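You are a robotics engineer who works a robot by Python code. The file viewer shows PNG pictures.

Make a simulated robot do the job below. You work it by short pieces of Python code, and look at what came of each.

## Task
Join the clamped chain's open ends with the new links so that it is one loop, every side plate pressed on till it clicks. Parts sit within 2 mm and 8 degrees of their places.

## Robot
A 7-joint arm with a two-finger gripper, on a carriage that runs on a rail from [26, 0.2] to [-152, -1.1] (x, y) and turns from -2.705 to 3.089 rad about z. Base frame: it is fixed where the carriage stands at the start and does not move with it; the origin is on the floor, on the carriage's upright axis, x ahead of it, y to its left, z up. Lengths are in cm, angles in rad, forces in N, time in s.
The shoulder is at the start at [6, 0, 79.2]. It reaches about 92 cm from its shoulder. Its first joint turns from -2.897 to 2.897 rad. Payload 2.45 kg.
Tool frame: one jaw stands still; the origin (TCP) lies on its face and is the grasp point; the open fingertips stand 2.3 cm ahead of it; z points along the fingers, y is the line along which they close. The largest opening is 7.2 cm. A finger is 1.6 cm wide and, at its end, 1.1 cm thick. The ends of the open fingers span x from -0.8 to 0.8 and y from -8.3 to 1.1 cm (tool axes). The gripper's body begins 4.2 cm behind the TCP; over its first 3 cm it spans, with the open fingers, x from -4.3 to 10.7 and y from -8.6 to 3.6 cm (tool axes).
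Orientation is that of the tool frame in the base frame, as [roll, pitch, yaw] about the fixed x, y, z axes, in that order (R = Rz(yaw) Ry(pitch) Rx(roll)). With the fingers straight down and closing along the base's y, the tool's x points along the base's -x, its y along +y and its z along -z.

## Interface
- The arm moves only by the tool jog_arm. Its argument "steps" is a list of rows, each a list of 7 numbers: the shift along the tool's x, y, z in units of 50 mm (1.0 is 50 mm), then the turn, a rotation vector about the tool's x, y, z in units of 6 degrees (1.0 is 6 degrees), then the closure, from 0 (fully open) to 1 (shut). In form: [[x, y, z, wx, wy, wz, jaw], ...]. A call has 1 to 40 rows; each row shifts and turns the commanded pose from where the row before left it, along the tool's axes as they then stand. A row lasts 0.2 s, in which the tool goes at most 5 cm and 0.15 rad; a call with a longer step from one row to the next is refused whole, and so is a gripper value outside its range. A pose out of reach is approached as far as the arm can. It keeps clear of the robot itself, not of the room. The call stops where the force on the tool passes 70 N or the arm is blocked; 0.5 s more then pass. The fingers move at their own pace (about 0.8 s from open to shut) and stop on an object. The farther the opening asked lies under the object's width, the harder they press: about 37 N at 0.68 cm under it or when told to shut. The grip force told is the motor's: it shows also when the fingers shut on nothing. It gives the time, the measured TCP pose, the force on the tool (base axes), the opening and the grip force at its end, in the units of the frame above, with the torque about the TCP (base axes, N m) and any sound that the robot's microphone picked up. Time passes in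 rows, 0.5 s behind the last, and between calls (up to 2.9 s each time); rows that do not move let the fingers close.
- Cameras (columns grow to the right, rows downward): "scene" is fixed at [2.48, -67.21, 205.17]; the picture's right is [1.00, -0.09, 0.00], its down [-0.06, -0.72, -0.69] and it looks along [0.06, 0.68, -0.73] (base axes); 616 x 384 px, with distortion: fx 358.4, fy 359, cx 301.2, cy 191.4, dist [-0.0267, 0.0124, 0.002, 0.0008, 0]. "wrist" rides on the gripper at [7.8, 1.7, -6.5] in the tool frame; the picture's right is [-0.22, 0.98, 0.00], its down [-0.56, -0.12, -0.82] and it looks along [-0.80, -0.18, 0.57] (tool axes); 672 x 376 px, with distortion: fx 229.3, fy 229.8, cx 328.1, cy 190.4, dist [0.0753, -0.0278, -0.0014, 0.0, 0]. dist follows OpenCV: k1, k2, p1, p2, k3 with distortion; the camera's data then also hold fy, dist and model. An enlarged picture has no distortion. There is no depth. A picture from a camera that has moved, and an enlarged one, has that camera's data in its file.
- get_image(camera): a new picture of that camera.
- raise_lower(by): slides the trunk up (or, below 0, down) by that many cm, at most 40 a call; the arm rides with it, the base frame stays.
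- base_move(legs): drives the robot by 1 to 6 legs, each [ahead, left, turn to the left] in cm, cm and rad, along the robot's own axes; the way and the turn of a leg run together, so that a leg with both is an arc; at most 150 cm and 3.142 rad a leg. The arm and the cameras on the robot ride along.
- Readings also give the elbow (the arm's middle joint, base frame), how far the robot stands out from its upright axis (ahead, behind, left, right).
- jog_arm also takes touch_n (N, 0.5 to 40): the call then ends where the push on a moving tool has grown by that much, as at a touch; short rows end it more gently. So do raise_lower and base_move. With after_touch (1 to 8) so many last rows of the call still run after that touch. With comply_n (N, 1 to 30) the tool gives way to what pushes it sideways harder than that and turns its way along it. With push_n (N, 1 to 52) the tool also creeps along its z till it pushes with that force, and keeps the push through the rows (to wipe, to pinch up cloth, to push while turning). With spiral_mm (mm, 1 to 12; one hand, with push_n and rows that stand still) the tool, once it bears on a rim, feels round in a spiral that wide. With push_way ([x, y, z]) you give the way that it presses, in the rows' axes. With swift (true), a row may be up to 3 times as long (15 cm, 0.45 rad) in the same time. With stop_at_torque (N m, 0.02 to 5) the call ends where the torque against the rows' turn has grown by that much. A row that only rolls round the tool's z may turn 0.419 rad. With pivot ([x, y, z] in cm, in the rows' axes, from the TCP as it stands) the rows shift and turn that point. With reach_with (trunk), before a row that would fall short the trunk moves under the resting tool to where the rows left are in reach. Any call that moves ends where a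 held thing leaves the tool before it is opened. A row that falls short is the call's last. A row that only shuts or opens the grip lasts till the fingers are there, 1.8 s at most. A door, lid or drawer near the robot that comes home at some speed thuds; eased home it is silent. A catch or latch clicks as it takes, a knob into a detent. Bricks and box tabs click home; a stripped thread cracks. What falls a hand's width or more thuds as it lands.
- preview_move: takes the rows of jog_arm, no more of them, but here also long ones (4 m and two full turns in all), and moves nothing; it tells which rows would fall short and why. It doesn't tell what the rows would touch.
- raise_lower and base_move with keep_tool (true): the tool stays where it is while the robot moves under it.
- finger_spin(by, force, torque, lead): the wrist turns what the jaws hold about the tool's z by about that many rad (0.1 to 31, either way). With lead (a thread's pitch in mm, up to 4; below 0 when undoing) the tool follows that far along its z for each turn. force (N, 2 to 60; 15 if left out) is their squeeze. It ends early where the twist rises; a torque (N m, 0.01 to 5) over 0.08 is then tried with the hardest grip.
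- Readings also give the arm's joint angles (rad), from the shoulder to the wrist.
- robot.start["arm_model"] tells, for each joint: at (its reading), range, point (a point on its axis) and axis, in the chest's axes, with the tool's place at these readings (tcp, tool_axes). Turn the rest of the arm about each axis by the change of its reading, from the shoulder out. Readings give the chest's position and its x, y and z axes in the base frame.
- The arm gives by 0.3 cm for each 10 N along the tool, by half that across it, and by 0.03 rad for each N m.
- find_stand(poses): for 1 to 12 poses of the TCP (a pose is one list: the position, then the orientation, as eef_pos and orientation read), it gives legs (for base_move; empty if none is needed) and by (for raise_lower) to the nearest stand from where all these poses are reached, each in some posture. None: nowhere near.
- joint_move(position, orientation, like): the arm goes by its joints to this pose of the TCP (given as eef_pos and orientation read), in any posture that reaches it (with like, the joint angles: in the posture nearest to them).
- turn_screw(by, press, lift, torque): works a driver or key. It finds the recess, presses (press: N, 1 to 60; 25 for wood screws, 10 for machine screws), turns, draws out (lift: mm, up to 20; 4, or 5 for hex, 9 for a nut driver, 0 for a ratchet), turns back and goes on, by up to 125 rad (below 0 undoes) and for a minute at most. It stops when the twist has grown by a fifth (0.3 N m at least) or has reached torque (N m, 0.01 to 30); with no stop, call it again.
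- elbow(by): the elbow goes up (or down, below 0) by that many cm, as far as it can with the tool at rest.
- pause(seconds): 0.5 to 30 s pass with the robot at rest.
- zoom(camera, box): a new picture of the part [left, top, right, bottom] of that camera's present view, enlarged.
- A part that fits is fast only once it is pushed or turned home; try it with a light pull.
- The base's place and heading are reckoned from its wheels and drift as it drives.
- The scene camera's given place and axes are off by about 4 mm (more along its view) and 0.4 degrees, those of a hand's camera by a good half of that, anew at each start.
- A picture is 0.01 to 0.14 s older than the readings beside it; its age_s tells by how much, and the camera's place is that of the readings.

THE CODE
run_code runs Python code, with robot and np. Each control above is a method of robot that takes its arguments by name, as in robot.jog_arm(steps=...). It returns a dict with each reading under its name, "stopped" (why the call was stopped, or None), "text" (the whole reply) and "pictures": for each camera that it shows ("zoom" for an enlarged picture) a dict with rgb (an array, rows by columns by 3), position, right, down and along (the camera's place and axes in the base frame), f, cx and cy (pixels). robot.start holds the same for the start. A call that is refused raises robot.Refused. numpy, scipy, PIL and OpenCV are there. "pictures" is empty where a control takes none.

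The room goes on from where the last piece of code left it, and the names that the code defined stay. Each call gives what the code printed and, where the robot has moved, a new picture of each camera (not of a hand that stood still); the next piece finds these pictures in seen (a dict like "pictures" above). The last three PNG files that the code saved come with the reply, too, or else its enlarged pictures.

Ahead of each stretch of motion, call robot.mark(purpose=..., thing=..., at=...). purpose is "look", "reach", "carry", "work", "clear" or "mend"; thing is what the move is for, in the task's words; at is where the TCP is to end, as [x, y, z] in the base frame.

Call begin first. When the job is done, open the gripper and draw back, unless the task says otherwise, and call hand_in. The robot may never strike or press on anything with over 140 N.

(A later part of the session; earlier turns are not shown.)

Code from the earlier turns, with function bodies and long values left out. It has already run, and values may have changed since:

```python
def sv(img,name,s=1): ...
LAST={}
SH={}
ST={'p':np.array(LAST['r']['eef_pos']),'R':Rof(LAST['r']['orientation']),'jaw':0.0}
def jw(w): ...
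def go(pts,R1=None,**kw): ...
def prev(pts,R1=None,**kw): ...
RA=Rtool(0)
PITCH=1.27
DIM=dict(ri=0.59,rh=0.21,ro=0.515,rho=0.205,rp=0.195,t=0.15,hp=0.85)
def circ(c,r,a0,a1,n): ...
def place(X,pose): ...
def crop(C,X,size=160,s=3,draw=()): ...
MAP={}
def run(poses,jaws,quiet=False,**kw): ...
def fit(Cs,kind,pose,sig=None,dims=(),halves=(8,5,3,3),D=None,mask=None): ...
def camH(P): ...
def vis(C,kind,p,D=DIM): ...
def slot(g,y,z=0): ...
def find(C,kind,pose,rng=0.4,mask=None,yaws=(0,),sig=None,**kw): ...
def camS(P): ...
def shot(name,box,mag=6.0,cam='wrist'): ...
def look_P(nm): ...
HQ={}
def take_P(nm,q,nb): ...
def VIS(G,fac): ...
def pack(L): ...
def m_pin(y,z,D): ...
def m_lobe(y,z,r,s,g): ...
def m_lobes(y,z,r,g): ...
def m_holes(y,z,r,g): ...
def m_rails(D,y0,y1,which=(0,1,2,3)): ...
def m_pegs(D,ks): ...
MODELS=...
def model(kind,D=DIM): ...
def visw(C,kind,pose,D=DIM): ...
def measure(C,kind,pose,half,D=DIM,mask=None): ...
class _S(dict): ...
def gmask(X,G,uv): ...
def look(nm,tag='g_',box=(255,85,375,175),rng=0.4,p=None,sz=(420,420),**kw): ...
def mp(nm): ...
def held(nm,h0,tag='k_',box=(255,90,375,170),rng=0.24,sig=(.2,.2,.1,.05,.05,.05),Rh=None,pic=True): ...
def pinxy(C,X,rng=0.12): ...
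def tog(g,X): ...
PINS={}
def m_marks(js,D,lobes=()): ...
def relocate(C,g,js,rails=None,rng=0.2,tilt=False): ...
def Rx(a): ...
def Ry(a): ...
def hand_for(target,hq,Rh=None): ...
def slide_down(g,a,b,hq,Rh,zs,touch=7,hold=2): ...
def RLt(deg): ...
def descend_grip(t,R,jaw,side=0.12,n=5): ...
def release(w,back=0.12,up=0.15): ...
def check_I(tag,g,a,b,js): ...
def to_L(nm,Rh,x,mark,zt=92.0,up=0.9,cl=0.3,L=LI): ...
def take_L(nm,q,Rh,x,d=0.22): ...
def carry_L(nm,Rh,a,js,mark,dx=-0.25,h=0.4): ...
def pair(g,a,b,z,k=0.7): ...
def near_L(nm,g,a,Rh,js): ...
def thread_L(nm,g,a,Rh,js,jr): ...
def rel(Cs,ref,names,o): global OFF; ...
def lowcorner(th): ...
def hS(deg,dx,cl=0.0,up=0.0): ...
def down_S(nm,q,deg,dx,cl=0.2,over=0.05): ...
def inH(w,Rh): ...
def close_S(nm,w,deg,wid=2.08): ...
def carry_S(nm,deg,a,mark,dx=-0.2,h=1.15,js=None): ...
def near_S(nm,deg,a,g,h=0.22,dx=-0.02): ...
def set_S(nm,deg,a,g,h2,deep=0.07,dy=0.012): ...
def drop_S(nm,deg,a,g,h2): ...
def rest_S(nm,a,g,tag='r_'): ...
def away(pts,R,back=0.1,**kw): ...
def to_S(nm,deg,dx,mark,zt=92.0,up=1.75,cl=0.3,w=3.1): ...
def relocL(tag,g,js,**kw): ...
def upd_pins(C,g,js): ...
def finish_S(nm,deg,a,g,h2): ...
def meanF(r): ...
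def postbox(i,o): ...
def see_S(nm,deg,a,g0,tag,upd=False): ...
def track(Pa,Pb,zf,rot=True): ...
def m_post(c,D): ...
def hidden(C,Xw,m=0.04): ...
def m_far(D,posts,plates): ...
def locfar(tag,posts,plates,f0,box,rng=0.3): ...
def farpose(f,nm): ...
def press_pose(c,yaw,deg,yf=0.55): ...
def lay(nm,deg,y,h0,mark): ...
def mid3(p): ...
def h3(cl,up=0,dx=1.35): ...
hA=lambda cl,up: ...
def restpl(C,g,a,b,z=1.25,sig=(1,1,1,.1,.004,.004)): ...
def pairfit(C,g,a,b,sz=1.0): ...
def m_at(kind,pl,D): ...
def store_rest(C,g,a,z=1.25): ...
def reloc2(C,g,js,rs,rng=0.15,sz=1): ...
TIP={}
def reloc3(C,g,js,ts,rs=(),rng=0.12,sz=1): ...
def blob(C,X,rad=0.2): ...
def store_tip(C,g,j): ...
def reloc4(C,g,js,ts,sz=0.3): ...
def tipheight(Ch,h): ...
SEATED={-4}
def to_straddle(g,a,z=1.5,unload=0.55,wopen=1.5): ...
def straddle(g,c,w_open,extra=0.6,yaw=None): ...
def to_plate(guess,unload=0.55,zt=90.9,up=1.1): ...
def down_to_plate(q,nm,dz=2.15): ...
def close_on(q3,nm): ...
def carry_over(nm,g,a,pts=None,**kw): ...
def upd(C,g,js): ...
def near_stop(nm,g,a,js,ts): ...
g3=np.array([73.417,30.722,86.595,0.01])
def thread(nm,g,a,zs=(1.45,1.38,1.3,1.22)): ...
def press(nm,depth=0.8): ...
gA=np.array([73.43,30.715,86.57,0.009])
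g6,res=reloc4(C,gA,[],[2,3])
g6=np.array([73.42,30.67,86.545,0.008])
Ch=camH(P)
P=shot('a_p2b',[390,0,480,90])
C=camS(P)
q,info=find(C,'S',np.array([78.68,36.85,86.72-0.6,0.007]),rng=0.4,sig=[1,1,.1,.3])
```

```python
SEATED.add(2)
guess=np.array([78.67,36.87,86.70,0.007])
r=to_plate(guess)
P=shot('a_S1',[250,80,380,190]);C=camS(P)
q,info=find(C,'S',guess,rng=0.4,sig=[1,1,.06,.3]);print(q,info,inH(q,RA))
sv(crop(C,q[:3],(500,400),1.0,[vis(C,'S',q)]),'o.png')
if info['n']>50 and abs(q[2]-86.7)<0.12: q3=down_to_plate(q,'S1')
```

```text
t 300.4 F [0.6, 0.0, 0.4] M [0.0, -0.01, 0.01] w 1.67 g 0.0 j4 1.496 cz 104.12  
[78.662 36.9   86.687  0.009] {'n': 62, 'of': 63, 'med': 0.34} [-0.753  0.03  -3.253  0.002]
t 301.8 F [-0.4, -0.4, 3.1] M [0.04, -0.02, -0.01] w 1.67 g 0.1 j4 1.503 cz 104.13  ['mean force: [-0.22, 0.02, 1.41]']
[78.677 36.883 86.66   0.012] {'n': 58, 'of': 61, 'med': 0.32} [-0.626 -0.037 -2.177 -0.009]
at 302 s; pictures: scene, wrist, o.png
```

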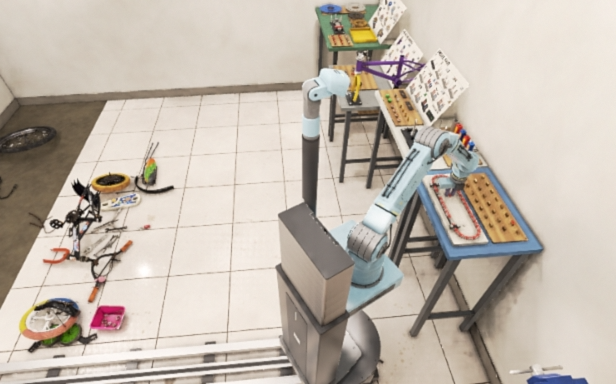

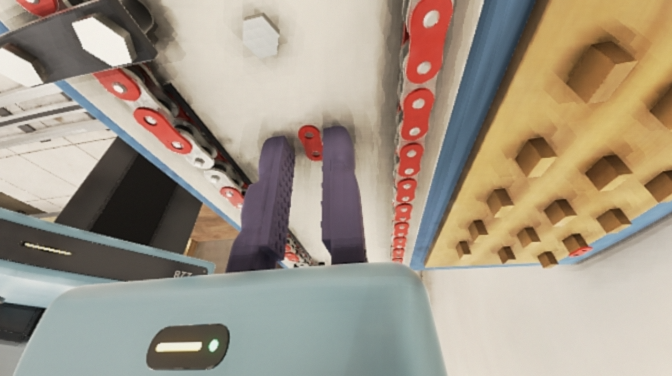

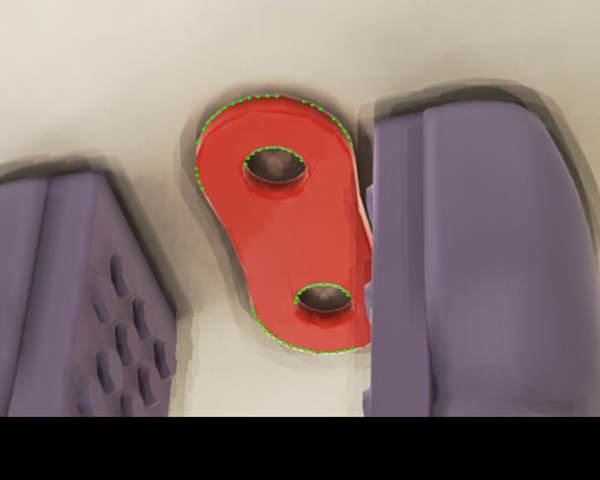

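```python
h=close_on(q3+[0,0,0.035,0],'S1')
ok=abs(h[0]+0.475)<0.05 and abs(h[2]+2.2)<0.07 and 0.9<LAST['r']['gripper_width']<1.02 and abs(h[5])<0.06
print(ok)
if ok:
    HQ['S1']=h[:4].copy();camh=np.array([1.7,7.8,6.5]);HQ['S1'][:3]=camh+(h[:3]-camh)*(-2.195-camh[2])/(h[2]-camh[2]);print(HQ['S1'])
    gA=np.array([73.44,30.70,86.55,0.009])
    C=carry_over('S1',gA,4)
    MODELS['M']=lambda D:m_marks([4,5,6,7,8],D)
    sv(crop(C,slot(gA,8.0,1.1)[:3],(700,1000),1.0,[(place(model('M')[0],gA),(0,0,255))]),'o.png')
```

```text
shift [-0.135 -0.019  0.043]
t 303.2 F [0.1, -0.4, 0.1] M [-0.01, 0.0, 0.02] w 0.96 g 35.1 j4 1.508 cz 104.12  ['mean force: [0.25, -0.19, -0.12]']
[-0.454 -0.01  -2.14  -0.002 -0.001  0.004] {'n': 52, 'of': 55, 'med': 0.34}
True
[-0.468 -0.06  -2.195 -0.002]
t 304.9 F [-0.2, -0.4, 0.0] M [0.0, -0.01, 0.0] w 0.96 g 35.2 j4 1.67 cz 104.12  
held [-0.453 -0.014 -2.144 -0.008 -0.001  0.007] {'n': 46, 'of': 51, 'med': 0.31}
at 305 s; pictures: scene, wrist, o.png
```

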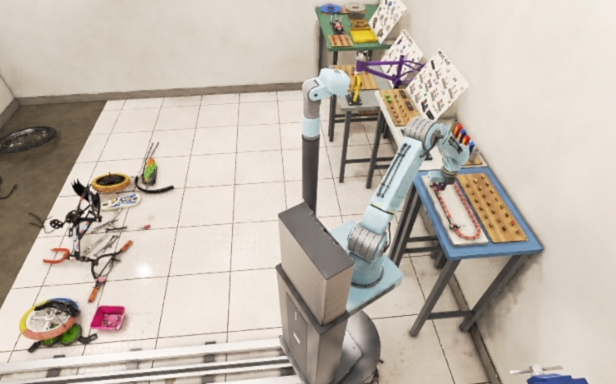

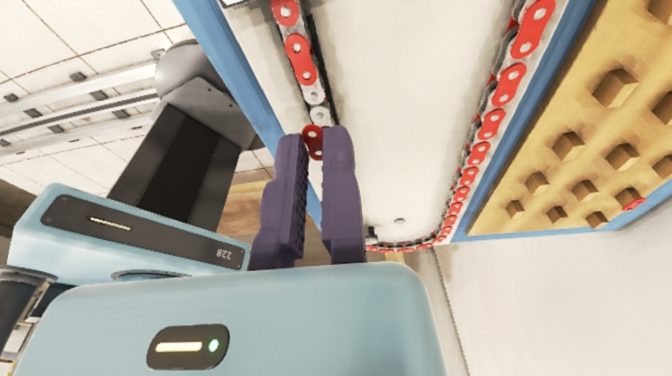

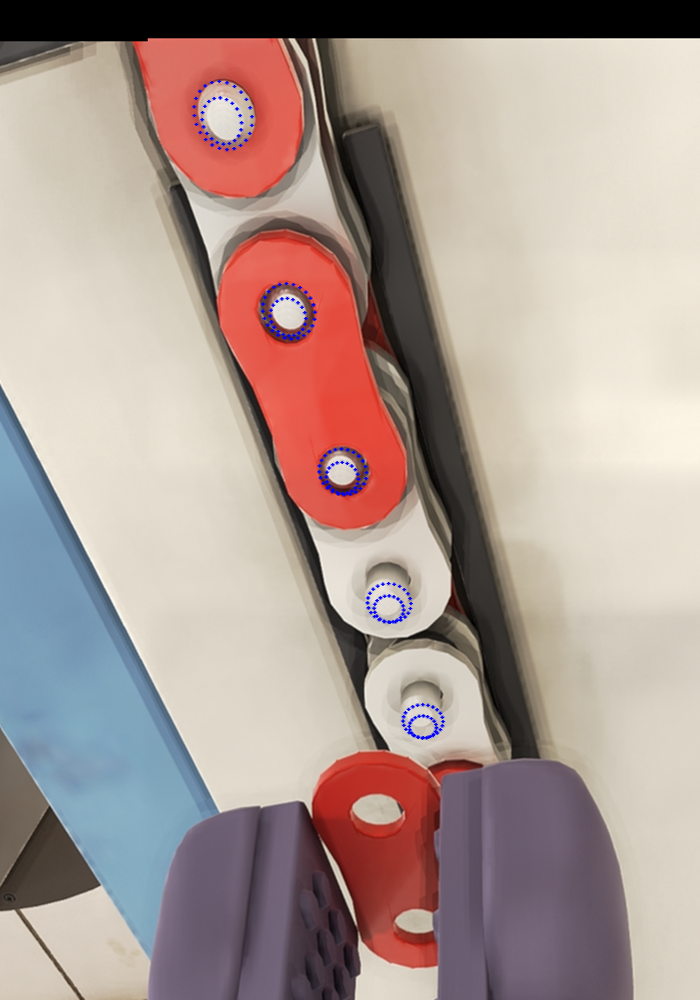

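```python
HQ['S1']=np.array([-0.464,-0.042,-2.175,-0.007])
g1=gA.copy()
for j in (6,7): store_tip(C,g1,j)
print(np.linalg.norm(TIP[6]-TIP[7]))
qr,info=restpl(C,g1,6,7);print(qr,info,tog(g1,qr[:3]))
qr2,info=restpl(C,g1,6,7,sig=(1,1,1,.1,.1,.1));print(qr2,info,tog(g1,qr2[:3]))
qp,info=pairfit(C,g1,4,5);print(qp,info,tog(g1,qp[:3]))
for j in (4,5,8):
    X,info=pinxy(C,place(np.array([PINS[j]]),g1)[0]);print(j,tog(g1,X),PINS[j],info)
store_tip(C,g1,8)
sv(crop(C,slot(g1,8.4,1.1)[:3],(400,600),1.6,[vis(C,'Q',qp),vis(C,'S',qr2)]),'o.png')
```

```text
tip 6 [0.033 8.326 1.208] [0.02  8.259 1.12 ]
tip 7 [0.041 9.578 1.208] [0.021 9.539 1.12 ]
1.251668554645183
[73.369 39.585 87.634  0.038 -0.001  0.   ] {'n': 59, 'of': 68, 'med': 0.42} [0.009 8.886 1.084]
[73.356 39.557 87.568  0.045 -0.017  0.019] {'n': 67, 'of': 73, 'med': 0.35} [-0.004  8.858  1.018]
[73.342 36.942 87.38  -0.002] {'n': 25, 'of': 33, 'med': 0.4} [-0.042  6.243  0.83 ]
4 [0.03  5.835 1.12 ] [-0.015  5.69   1.12 ] {'n': 8, 'of': 14, 'med': 0.7}
5 [0.028 7.054 1.12 ] [0.04  7.005 1.12 ] {'n': 15, 'of': 17, 'med': 0.27}
8 [ 0.045 10.818  1.12 ] [ 0.022 10.82   1.12 ] {'n': 15, 'of': 18, 'med': 0.44}
tip 8 [ 0.05  10.843  1.208] [ 0.022 10.82   1.12 ]
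at 305 s; pictures: o.png
```

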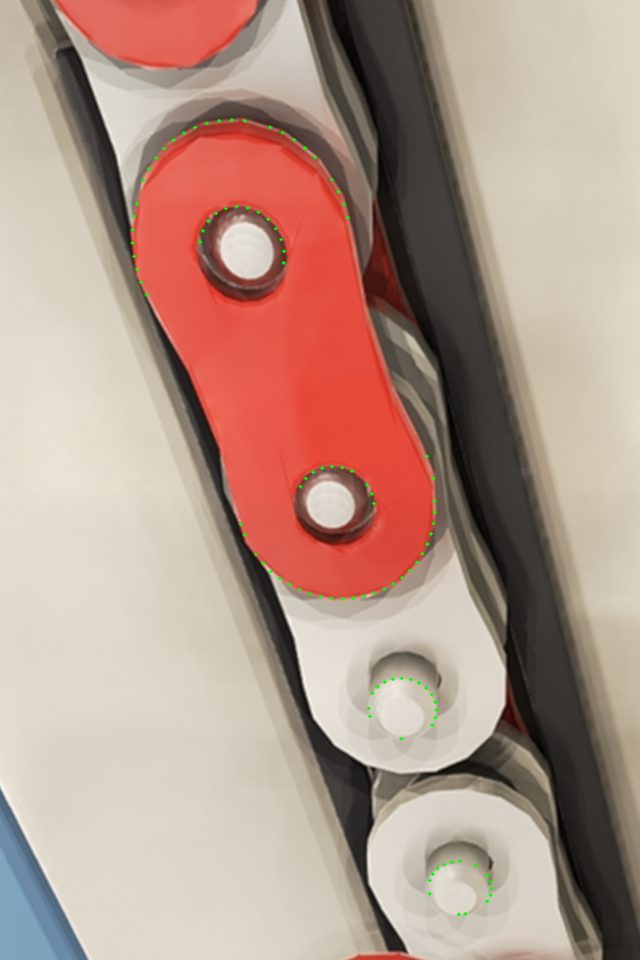

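```python
g1=np.array([73.41,30.66,86.39,0.009])
for j in (6,7,8): store_tip(C,g1,j)
print(np.linalg.norm(TIP[6]-TIP[7]),np.linalg.norm(TIP[8]-TIP[7]))
dr=[]
for j in (4,5):
    for dy in (0,0.05):
        X,info=pinxy(C,place(np.array([PINS[j]+[0,dy,0]]),g1)[0]);print(j,tog(g1,X),PINS[j],info)
    dr.append((place(model('p')[0],np.r_[X,0]),(0,0,255)))
qp,info=pairfit(C,g1,4,5,sz=0.001);print(qp,info,tog(g1,qp[:3]))
qp2,info=fit(C,'Q',qp,sig=[1,1,1,.2]);print(qp2,info,tog(g1,qp2[:3]))
sv(crop(C,slot(g1,6.3,1.1)[:3],(200,260),3.6,[(place(model('Q')[0],qp),(0,0,255))]),'o.png')
```

```text
tip 6 [0.028 8.283 1.208] [0.02  8.259 1.12 ]
tip 7 [0.035 9.553 1.208] [0.021 9.539 1.12 ]
tip 8 [ 0.043 10.837  1.208] [ 0.022 10.82   1.12 ]
1.2702702464969096 1.2833616882574175
4 [0.025 5.759 1.12 ] [-0.015  5.69   1.12 ] {'n': 9, 'of': 12, 'med': 0.65}
4 [0.052 5.884 1.12 ] [-0.015  5.69   1.12 ] {'n': 12, 'of': 16, 'med': 0.3}
5 [0.023 6.997 1.12 ] [0.04  7.005 1.12 ] {'n': 15, 'of': 17, 'med': 0.1}
5 [0.093 7.151 1.12 ] [0.04  7.005 1.12 ] {'n': 13, 'of': 15, 'med': 0.29}
[73.378 37.023 87.51   0.011] {'n': 23, 'of': 27, 'med': 0.32} [0.026 6.363 1.12 ]
[73.356 37.012 87.496 -0.019] {'n': 24, 'of': 31, 'med': 0.23} [0.003 6.353 1.106]
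at 305 s; pictures: o.png
```

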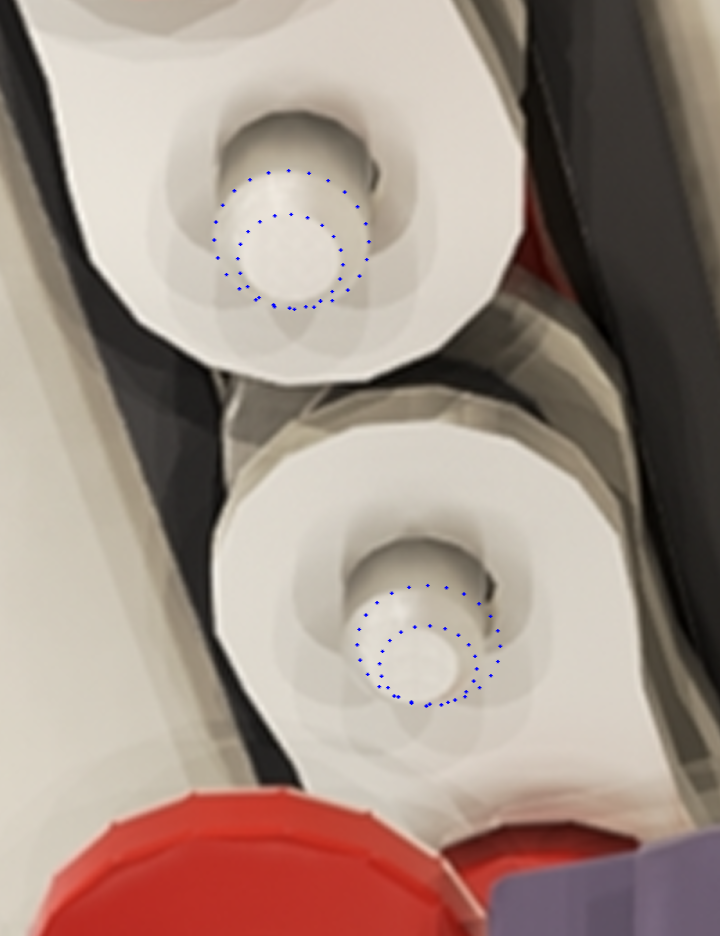

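```python
PINS[4]=np.array([-0.012,5.727,1.12]);PINS[5]=np.array([0.023,6.996,1.12])
MODELS['M']=lambda D:m_marks([4,5],D)
sv(crop(C,slot(g1,6.3,1.1)[:3],(200,260),3.0,[(place(model('M')[0],g1),(0,0,255))]),'o2.png')
store_rest(C,g1,6)
_pair=pair
def pair(g,a,b,z,k=0.9): return _pair(g,a,b,z,k)
C,g2=near_stop('S1',g1+[0,0,0.08,0],4,[],[6,7,8])
print(reloc2(C,g2,[],[6]),reloc4(C,g2,[],[6,7]))
```

```text
rest 6 [ 0.042  8.929  1.249  0.029 -0.001  0.005] {'n': 64, 'of': 70, 'med': 0.41}
t 306.4 F [-0.1, -0.2, -0.1] M [0.0, 0.03, 0.01] w 0.96 g 35.0 j4 1.684 cz 104.12  
[73.487 30.761 86.684  0.008] [-0.1   0.84  0.55 -1.51 -0.4   0.67] [ 0.077  0.101  0.214 -0.001]
(array([73.473, 30.703, 86.588,  0.009]), {'n': 59, 'of': 71, 'med': 0.44}) (array([73.473, 30.704, 86.592,  0.009]), array([-0.51,  0.2 ,  0.46, -0.18]))
at 306 s; pictures: scene, wrist, o2.png, o.png
```

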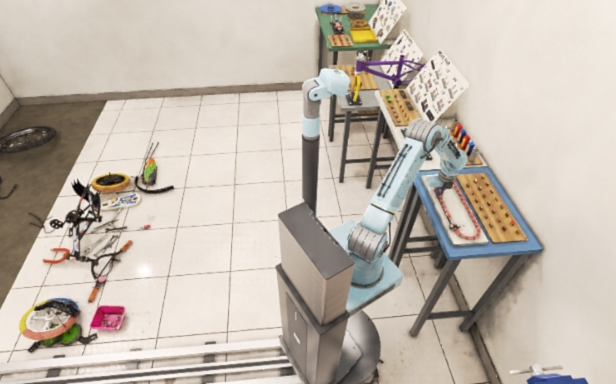

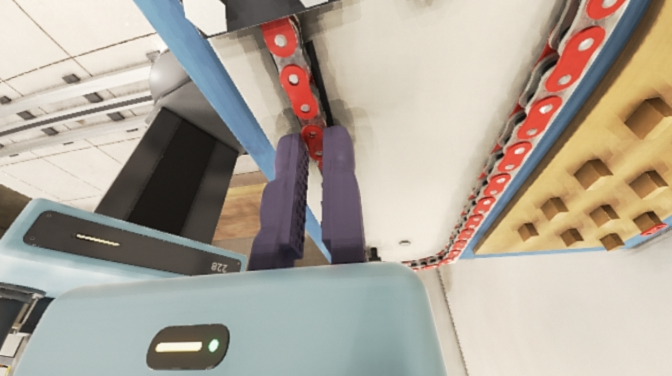

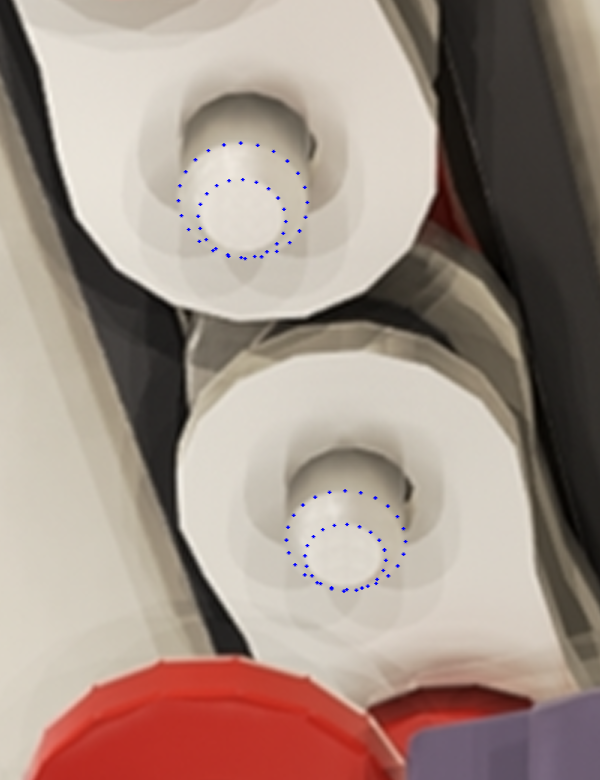

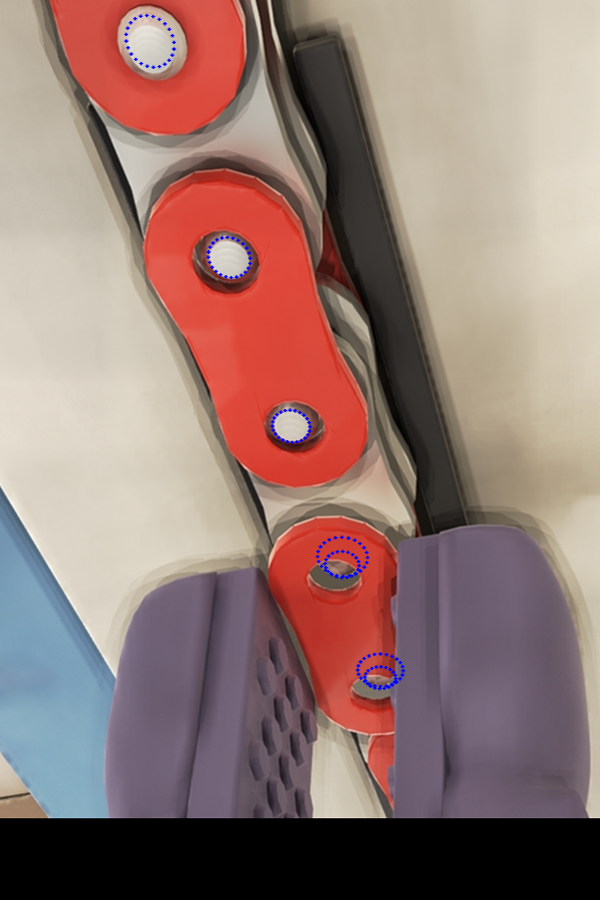

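```python
g3=np.array([73.473,30.708,86.59,0.009])
C=thread('S1',g3,4,zs=(1.39,1.36,1.29,1.22))
print(reloc4(C,g3,[],[6,7]))
```

```text
first [0.063 0.048 0.04 ]
t 307.6 F [-0.2, 0.4, 0.0] M [0.0, 0.03, 0.01] w 0.96 g 34.3 j4 1.679 cz 104.12  ['mean force: [0.13, -0.18, 0.45]']
(array([73.385, 30.659, 86.598,  0.01 ]), array([-0.44,  0.17,  0.39, -0.15]))
at 308 s; pictures: scene, wrist, o.png
```

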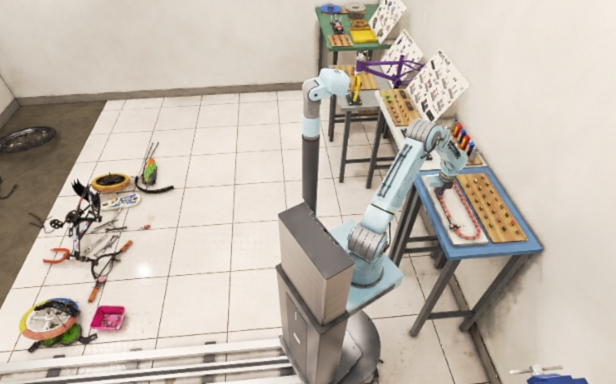

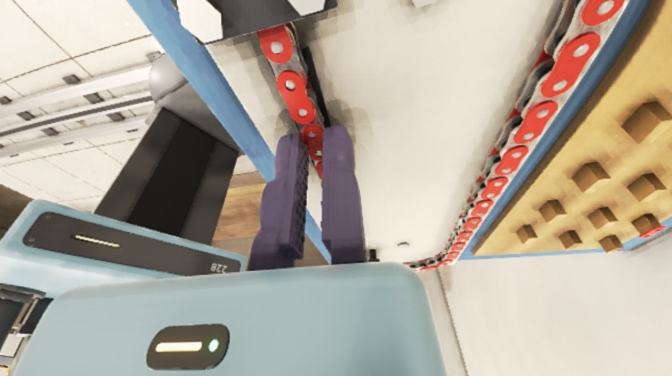

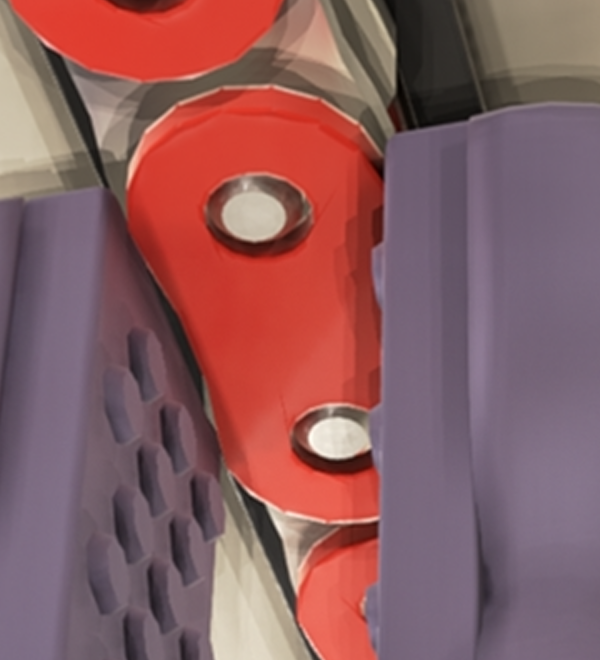

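```python
def press(nm,depth=0.8,corr=(0,0)):
    s=ST['p'].copy()+[corr[0],corr[1],0];R=ST['R'].copy()
    robot.mark(purpose='work',thing='side plate',at=(s-[0,0,0.18]).tolist())
    poses=[(s-[0.05*max(0,(d-0.2)/0.8),0,depth*d],R) for d in (0.12,0.33,0.56,0.79,1.0)];poses+=[poses[-1]]*2
    r=run(poses,[1.0]*len(poses))
    P=shot('a_p'+nm,[235,0,385,175]);C=camS(P);Ch=camH(P)
    hh,info=fit(Ch,'S',np.r_[HQ[nm],0,0],sig=[.3,.3,.005,.1,.1,.1]);print(hh,info)
    dr=[(place(circ([0,sg*PITCH/2,0.127],DIM['rt'],0,360,24)[0],hh),(0,0,255)) for sg in(1,-1)]
    sv(crop(Ch,hh[:3],(240,280),2.8,dr),'o.png');return C
C=press('S1',0.78,(-0.04,-0.02))
g5,res=reloc4(C,g3-[0.08,0.03,0.6,0],[],[6,7]);print(g5,res)
```

```text
t 309.1 F [-0.2, -0.8, 14.5] M [0.06, 0.04, -0.04] w 0.96 g 35.1 j4 1.684 cz 104.13  ['mean force: [-0.89, -1.07, 13.88]', 'heard: snap']
[-0.467 -0.044 -2.175 -0.004 -0.01  -0.005] {'n': 44, 'of': 46, 'med': 0.36}
[73.393 30.706 85.99   0.01 ] [-0.36  0.14  0.32 -0.12]
at 309 s; pictures: scene, wrist, o.png
```

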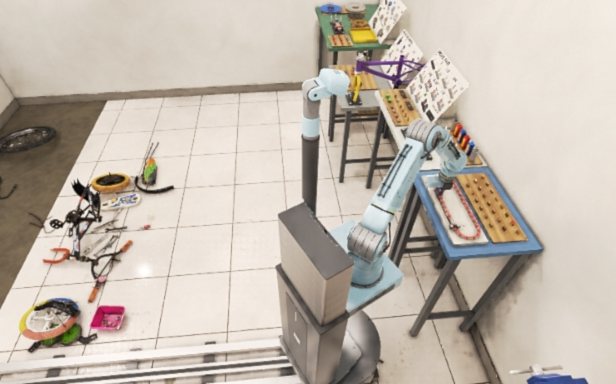

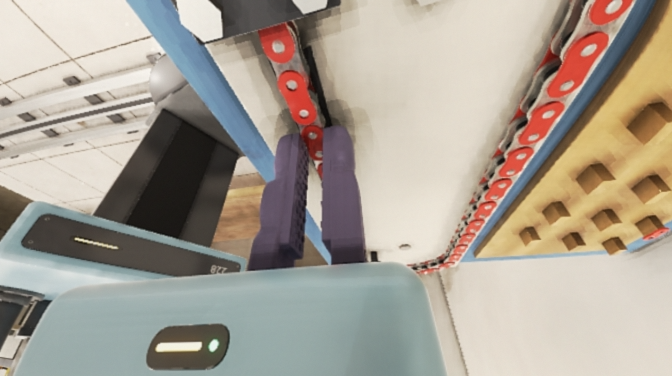

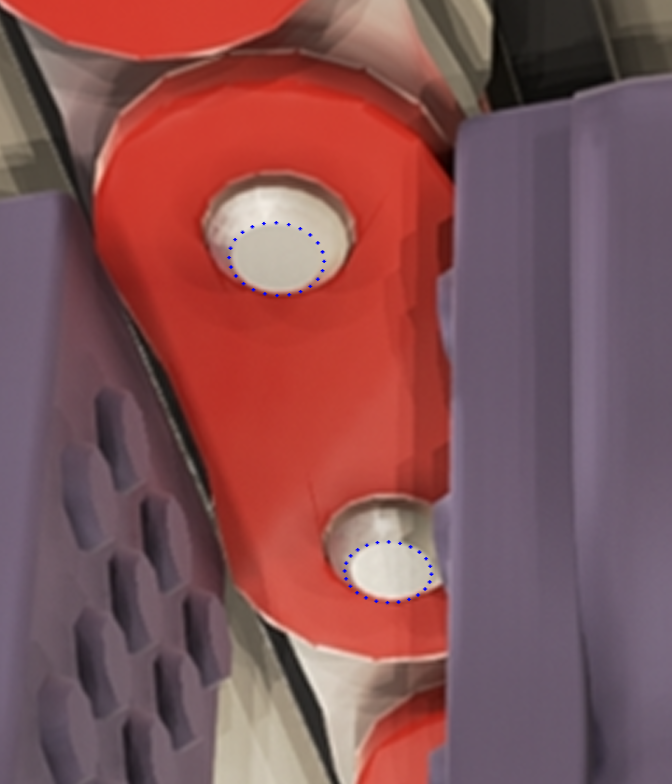

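```python
SEATED.add(4)
for j in (6,7): PINS[j]=TIP[j]-[0,0,0.088]
gA=np.array([73.42,30.69,86.58,0.009])
r=to_straddle(gA,6,z=1.55,unload=0.55)
P=shot('a_s6',[235,0,385,175]);C=camS(P);Ch=camH(P)
print(reloc4(C,gA,[],[6,7]))
g6,res=reloc4(C,gA,[8],[7]);print(g6,res,g6-gA)
MODELS['M']=lambda D:m_marks([6,7,8],D)
sv(crop(C,slot(g6,9.8,1.1)[:3],(600,800),1.0,[(place(model('M')[0],g6),(0,0,255))]),'o.png')
```

```text
t 310.8 F [-0.1, 0.1, 0.4] M [-0.05, -0.02, -0.03] w 1.46 g 0.1 j4 1.679 cz 104.12  
t 312.3 F [-0.2, -0.5, 0.3] M [-0.02, 0.02, 0.02] w 0.66 g 0.1 j4 1.613 cz 104.12  
(array([73.324, 30.632, 86.58 ,  0.009]), array([-0., -0.]))
[73.233 30.365 86.25   0.007] [-0.59  0.14  0.64 -0.14] [-0.187 -0.325 -0.33  -0.002]
at 312 s; pictures: scene, wrist, o.png
```

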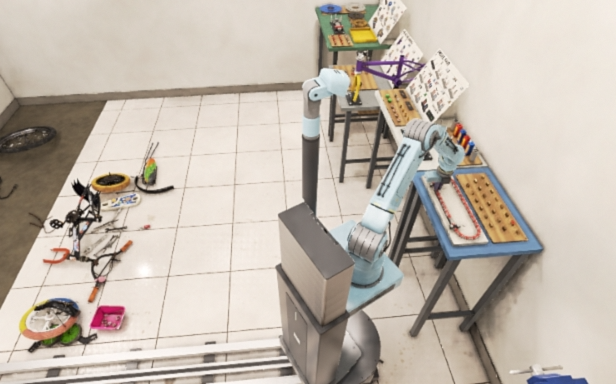

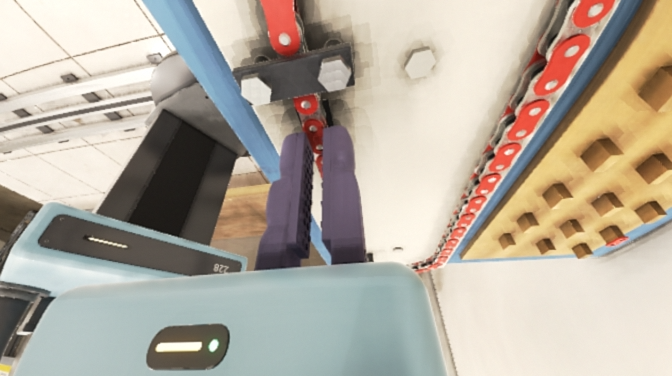

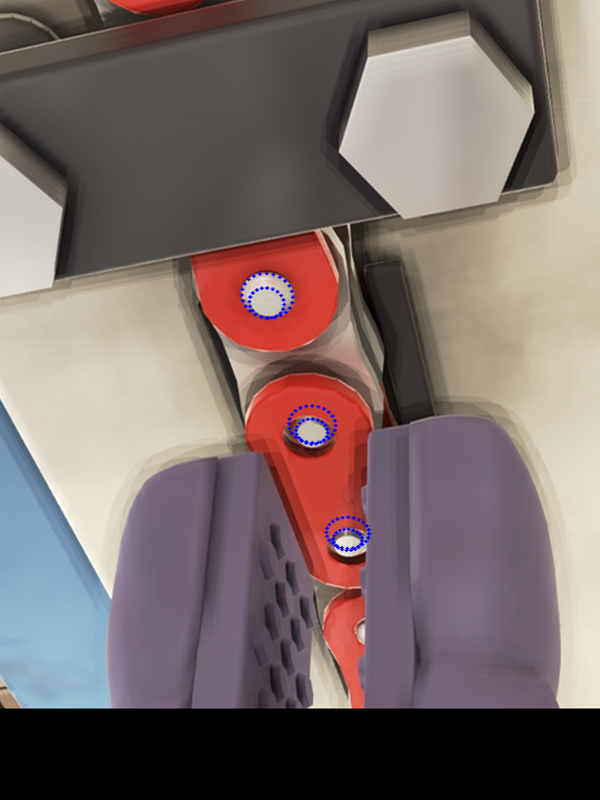

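```python
g6=np.array([73.324,30.632,86.58,0.009])
print(reloc4(C,g6,[],[6,7],sz=0.1))
g7,info=reloc2(C,g6,[],[6]);print(g7,info)
X,info=pinxy(C,place(np.array([PINS[8]]),g6)[0]);print(tog(g6,X),PINS[8],TIP[8],info)
sv(crop(C,slot(g6,9.3,1.1)[:3],(260,380),2.4,[vis(C,'N',g7),(place(np.vstack([circ(TIP[j],DIM['rt'],0,360,24)[0] for j in(6,7,8)]),g6),(0,0,255))]),'o.png')
```

```text
(array([73.34 , 30.657, 86.636,  0.009]), array([-0.22, -0.05,  0.2 ,  0.03]))
[73.287 30.539 86.484  0.009] {'n': 41, 'of': 44, 'med': 0.26}
[ 0.034 10.772  1.12 ] [ 0.022 10.82   1.12 ] [ 0.043 10.837  1.208] {'n': 15, 'of': 18, 'med': 0.11}
at 312 s; pictures: o.png
```

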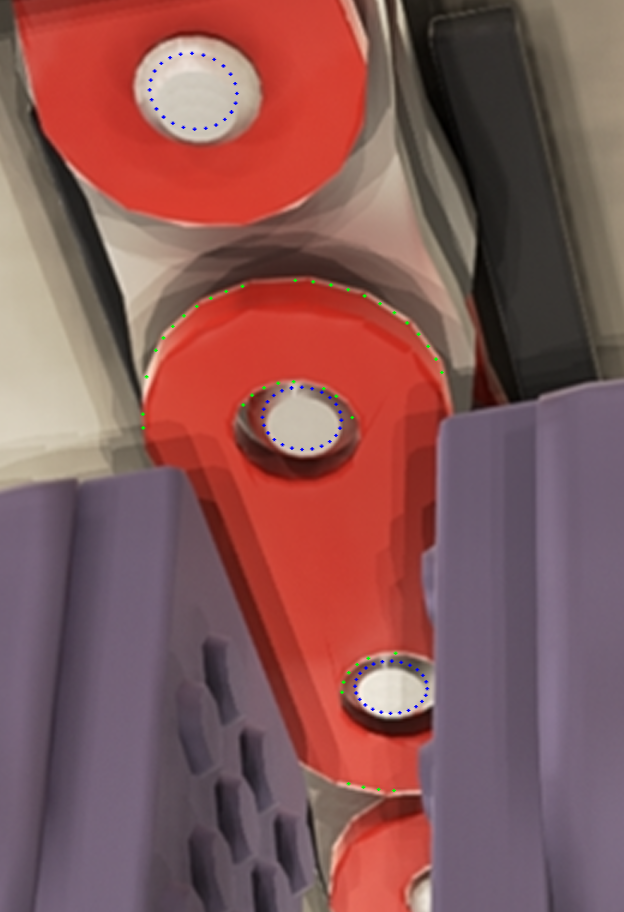

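```python
g6=np.array([73.322,30.62,86.57,0.009])
r=straddle(g6,(TIP[6]+TIP[7])/2,0.67,extra=0.62)
P=shot('a_p6',[235,0,385,175]);C=camS(P);Ch=camH(P)
sv(crop(Ch,[-0.35,0,-2.3],(300,330),2.2),'o.png')
```

```text
first step [-0.108 -0.07  -0.18 ]
t 314.2 F [-1.3, 1.6, 16.2] M [0.04, 0.07, 0.0] w 0.66 g 0.1 j4 1.625 cz 104.14  ['mean force: [-1.77, -0.47, 14.32]', 'heard: snap']
at 314 s; pictures: scene, wrist, o.png
```

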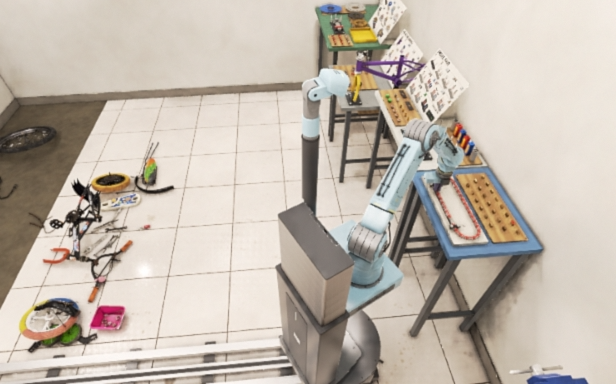

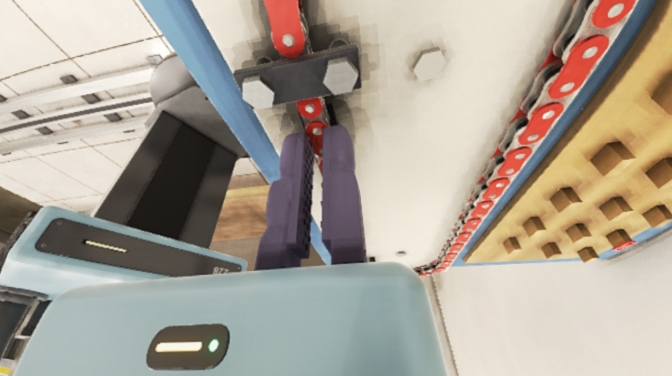

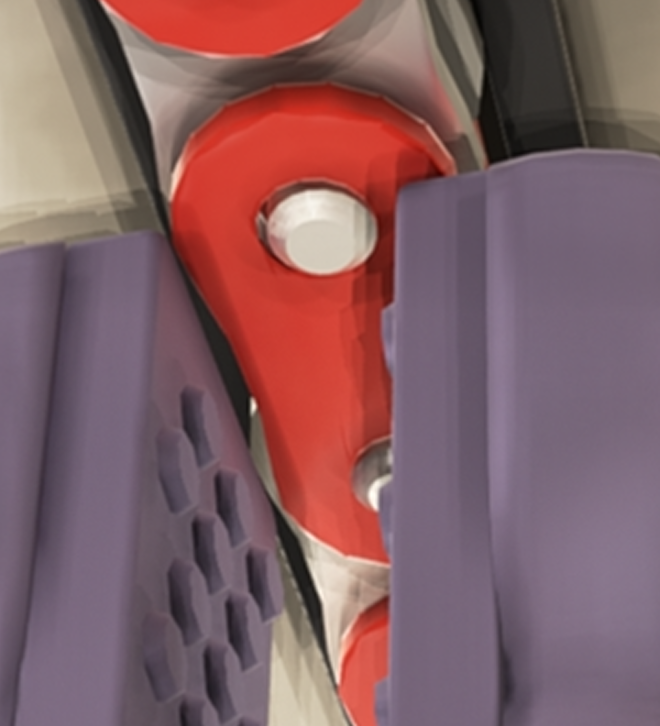

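```python
SEATED.add(6)
robot.mark(purpose='clear',thing='side plate',at=(ST['p']+[0,0,3.3]).tolist())
r=go([ST['p']+[0.05,0,3.3]],n=5,jaw=jw(1.75),jspan=(0.4,1))
P=shot('a_v6',[235,0,385,175]);C=camS(P)
gA=np.array([73.40,30.68,86.55,0.009])
def seatfit(C,g,a,rng=0.3):
    q,info=find(C,'S',np.r_[pair(g,a,a+1,1.081,1.0),0,0],rng=rng,sig=(1,1,.15,.1,.05,.05));print(a,q,info,tog(g,q[:3]))
    dr=[(place(circ([0,sg*PITCH/2,0.127],DIM['rt'],0,360,24)[0],q),(0,0,255)) for sg in(1,-1)]
    return crop(C,q[:3],(220,300),2.6,dr)
sv(np.hstack([seatfit(C,gA,6),crop(C,slot(gA,10.2,1.1)[:3],(330,450),2.6/1.5)[:780]]),'o.png')
```

```text
t 315.7 F [0.1, 0.1, -0.8] M [0.01, 0.0, -0.01] w 1.7 g 0.1 j4 1.616 cz 104.2  
6 [73.334 39.534 87.661  0.042 -0.007  0.017] {'n': 73, 'of': 76, 'med': 0.28} [0.013 8.855 1.111]
at 316 s; pictures: scene, wrist, o.png
```

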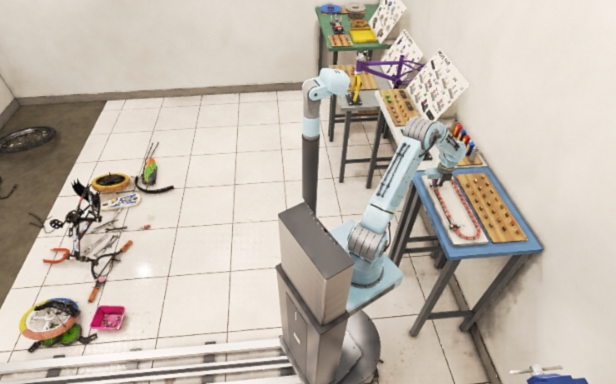

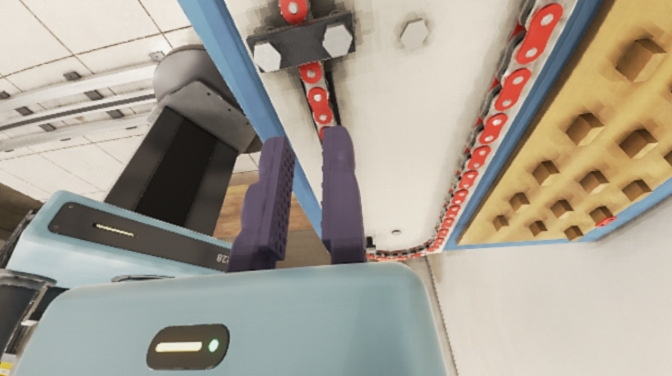

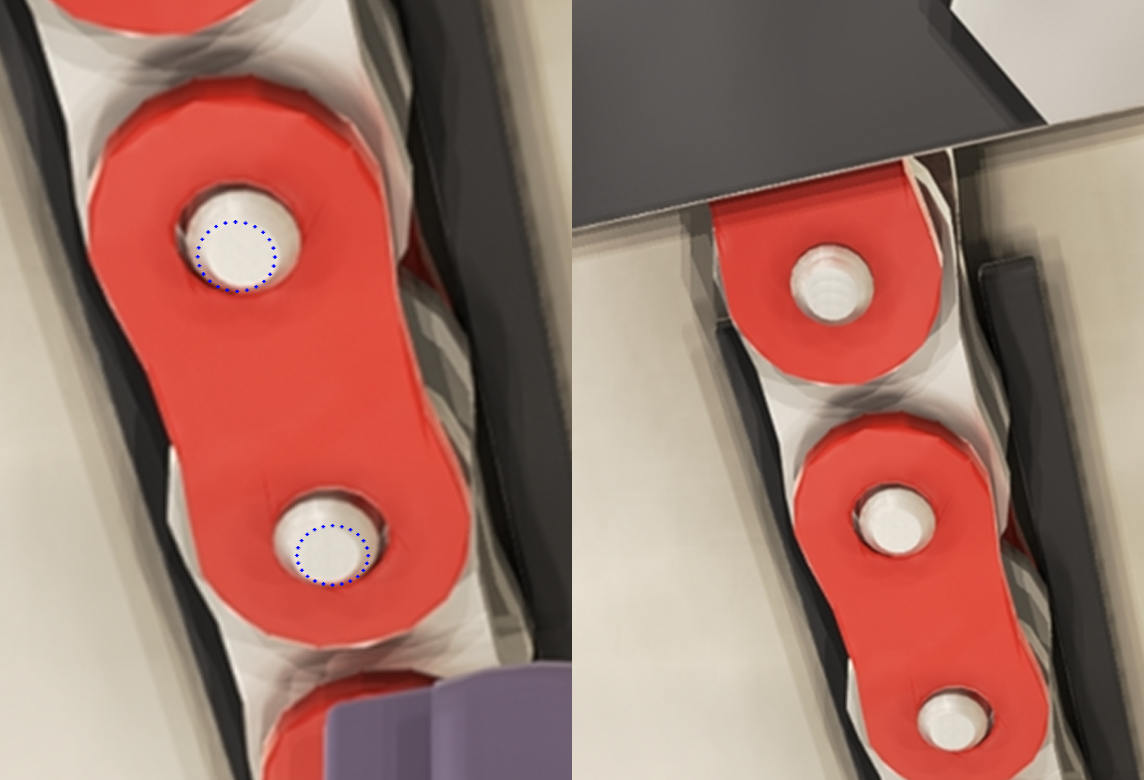

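```python
guess=np.array([99.45,19.1,87.2,0.005])
pt,Rt=hand_for(guess,hA(0.3,1.1),RA);print(pt,ST['p'])
pts=[np.r_[pt[:2]+[-0.8,0.6],92.6],pt+[0,0,0.6],pt]
print(prev(pts,Rt,rad=2.0))
print(prev(pts[:-1]+[pt-[0,0,1.4]],Rt,rad=2.0))
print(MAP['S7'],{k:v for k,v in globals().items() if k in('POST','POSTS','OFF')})
```

```text
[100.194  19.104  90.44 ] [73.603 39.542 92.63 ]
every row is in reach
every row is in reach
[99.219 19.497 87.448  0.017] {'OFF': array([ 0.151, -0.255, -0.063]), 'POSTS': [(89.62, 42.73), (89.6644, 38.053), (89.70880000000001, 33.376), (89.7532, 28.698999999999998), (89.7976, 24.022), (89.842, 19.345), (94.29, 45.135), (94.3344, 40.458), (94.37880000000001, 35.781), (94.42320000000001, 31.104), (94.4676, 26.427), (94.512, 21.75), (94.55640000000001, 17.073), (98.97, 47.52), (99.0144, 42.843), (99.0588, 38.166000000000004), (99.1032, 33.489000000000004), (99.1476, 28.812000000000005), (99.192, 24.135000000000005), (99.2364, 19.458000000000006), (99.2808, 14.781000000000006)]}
at 316 s; pictures: scene, wrist
```

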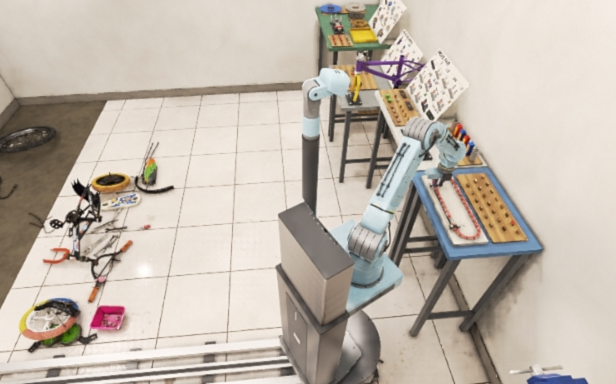

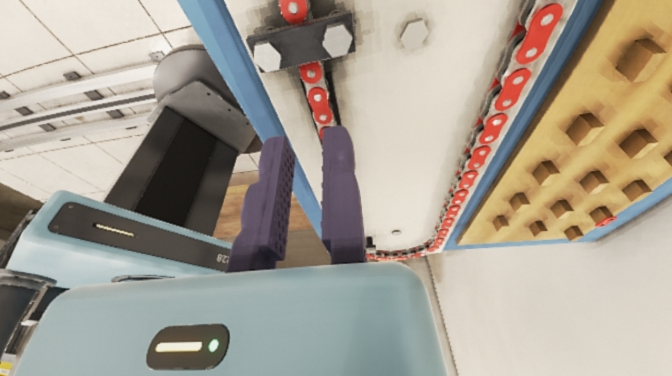

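```python
robot.mark(purpose='reach',thing='side plate',at=(pt-[0,0,1.1]).tolist())
r=go(pts,Rt,rad=2.0)
P=shot('a_S7',[250,80,380,190]);C=camS(P)
q,info=find(C,'S',guess,rng=0.6,yaws=(-0.08,0,0.08),sig=[1,1,.3,.3]);print(q,info,inH(q,RA))
q6,info=fit(C,'S',np.r_[q,0,0],sig=[1,1,.3,.3,.1,.1]);print(q6,info)
sv(crop(C,q[:3],(600,500),1.3,[vis(C,'S',q)]),'o.png')
```

```text
t 319.7 F [0.1, 0.4, -0.8] M [0.0, -0.01, -0.01] w 1.7 g 0.2 j4 0.733 cz 104.2  
[99.455 19.013 87.05   0.003] {'n': 64, 'of': 66, 'med': 0.27} [-0.74  -0.087 -3.39  -0.002]
[99.454 19.008 87.045  0.004  0.     0.005] {'n': 62, 'of': 63, 'med': 0.23}
at 320 s; pictures: scene, wrist, o.png
```

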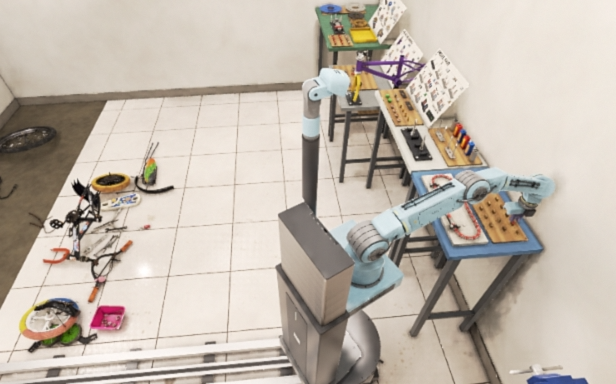

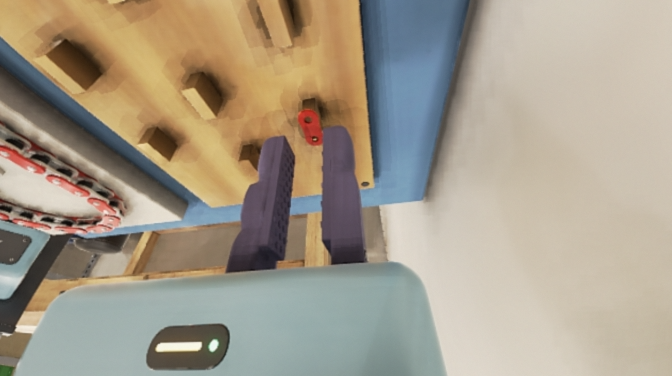

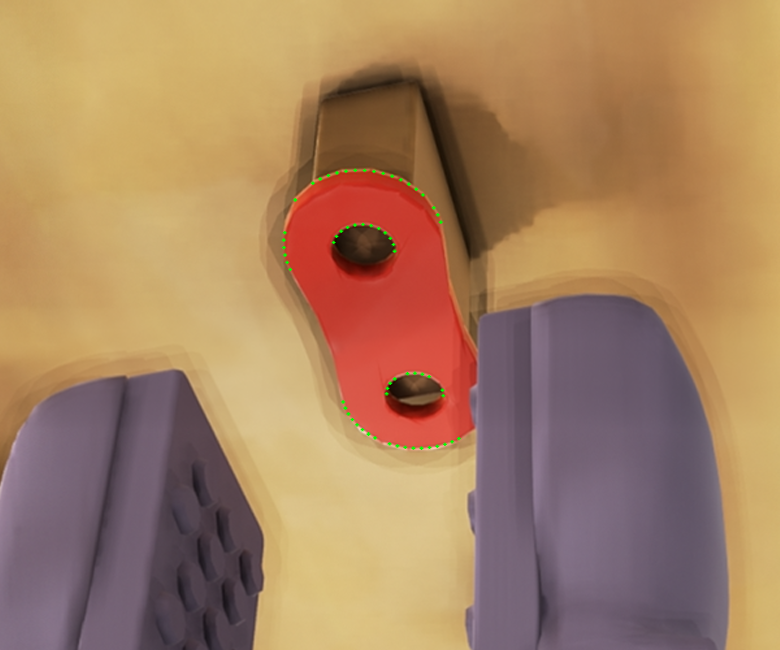

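```python
q3=down_to_plate(q,'S7',dz=2.17)
for k in ('S3','S2','S1'):
    print(k,fit(camH(SH['a_S3c' if k=='S3' else 'a_c'+k]),'S',np.array([-0.62,0,-2.19,0]),sig=[1,1,.3,.3]))
```

```text
t 321.2 F [0.7, -0.5, 0.4] M [-0.01, -0.02, -0.03] w 1.7 g 0.1 j4 0.754 cz 104.2  ['mean force: [0.26, -0.26, -0.07]']
[99.474 19.025 87.049  0.004] {'n': 60, 'of': 62, 'med': 0.25} [-0.621 -0.007 -2.171 -0.011]
S3 (array([-0.61 , -0.078, -2.211, -0.001]), {'n': 57, 'of': 58, 'med': 0.25})
S2 (array([-0.675,  0.058, -2.198, -0.01 ]), {'n': 56, 'of': 60, 'med': 0.29})
S1 (array([-0.623, -0.031, -2.17 , -0.006]), {'n': 57, 'of': 60, 'med': 0.33})
at 321 s; pictures: scene, wrist, o.png
```

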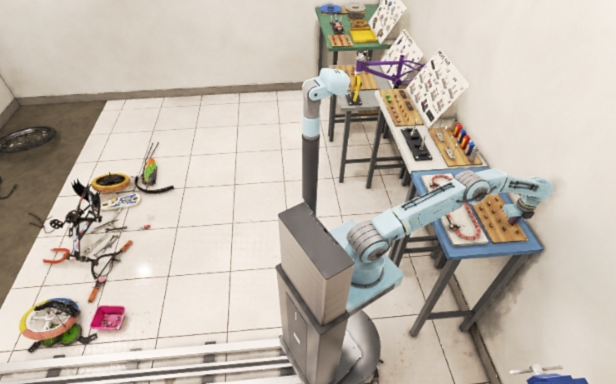

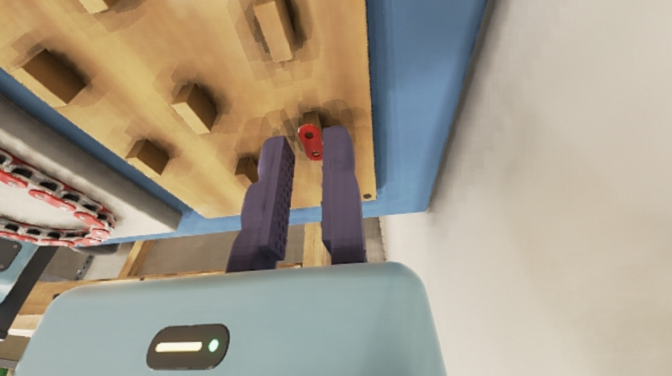

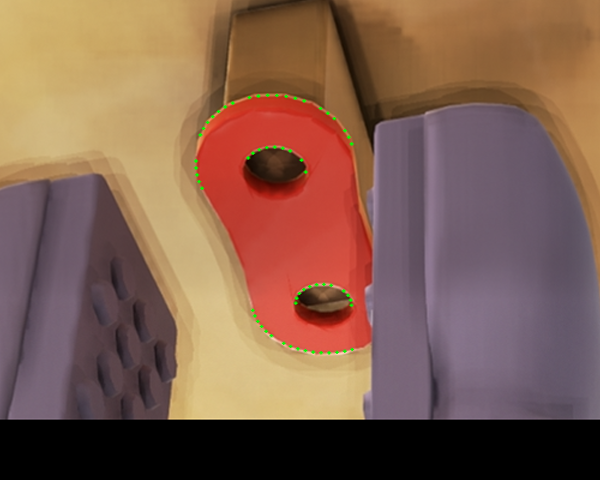

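```python
h=close_on(q3+[0,0,0.005,0],'S7')
```

```text
shift [-0.131  0.012  0.019]
t 322.5 F [-0.2, 0.6, -0.1] M [0.01, 0.01, 0.02] w 0.97 g 34.5 j4 0.764 cz 104.2  ['mean force: [-0.14, 0.14, 0.46]']
[-0.454  0.011 -2.13   0.003 -0.     0.011] {'n': 52, 'of': 55, 'med': 0.2}
at 323 s; pictures: scene, wrist, o.png
```

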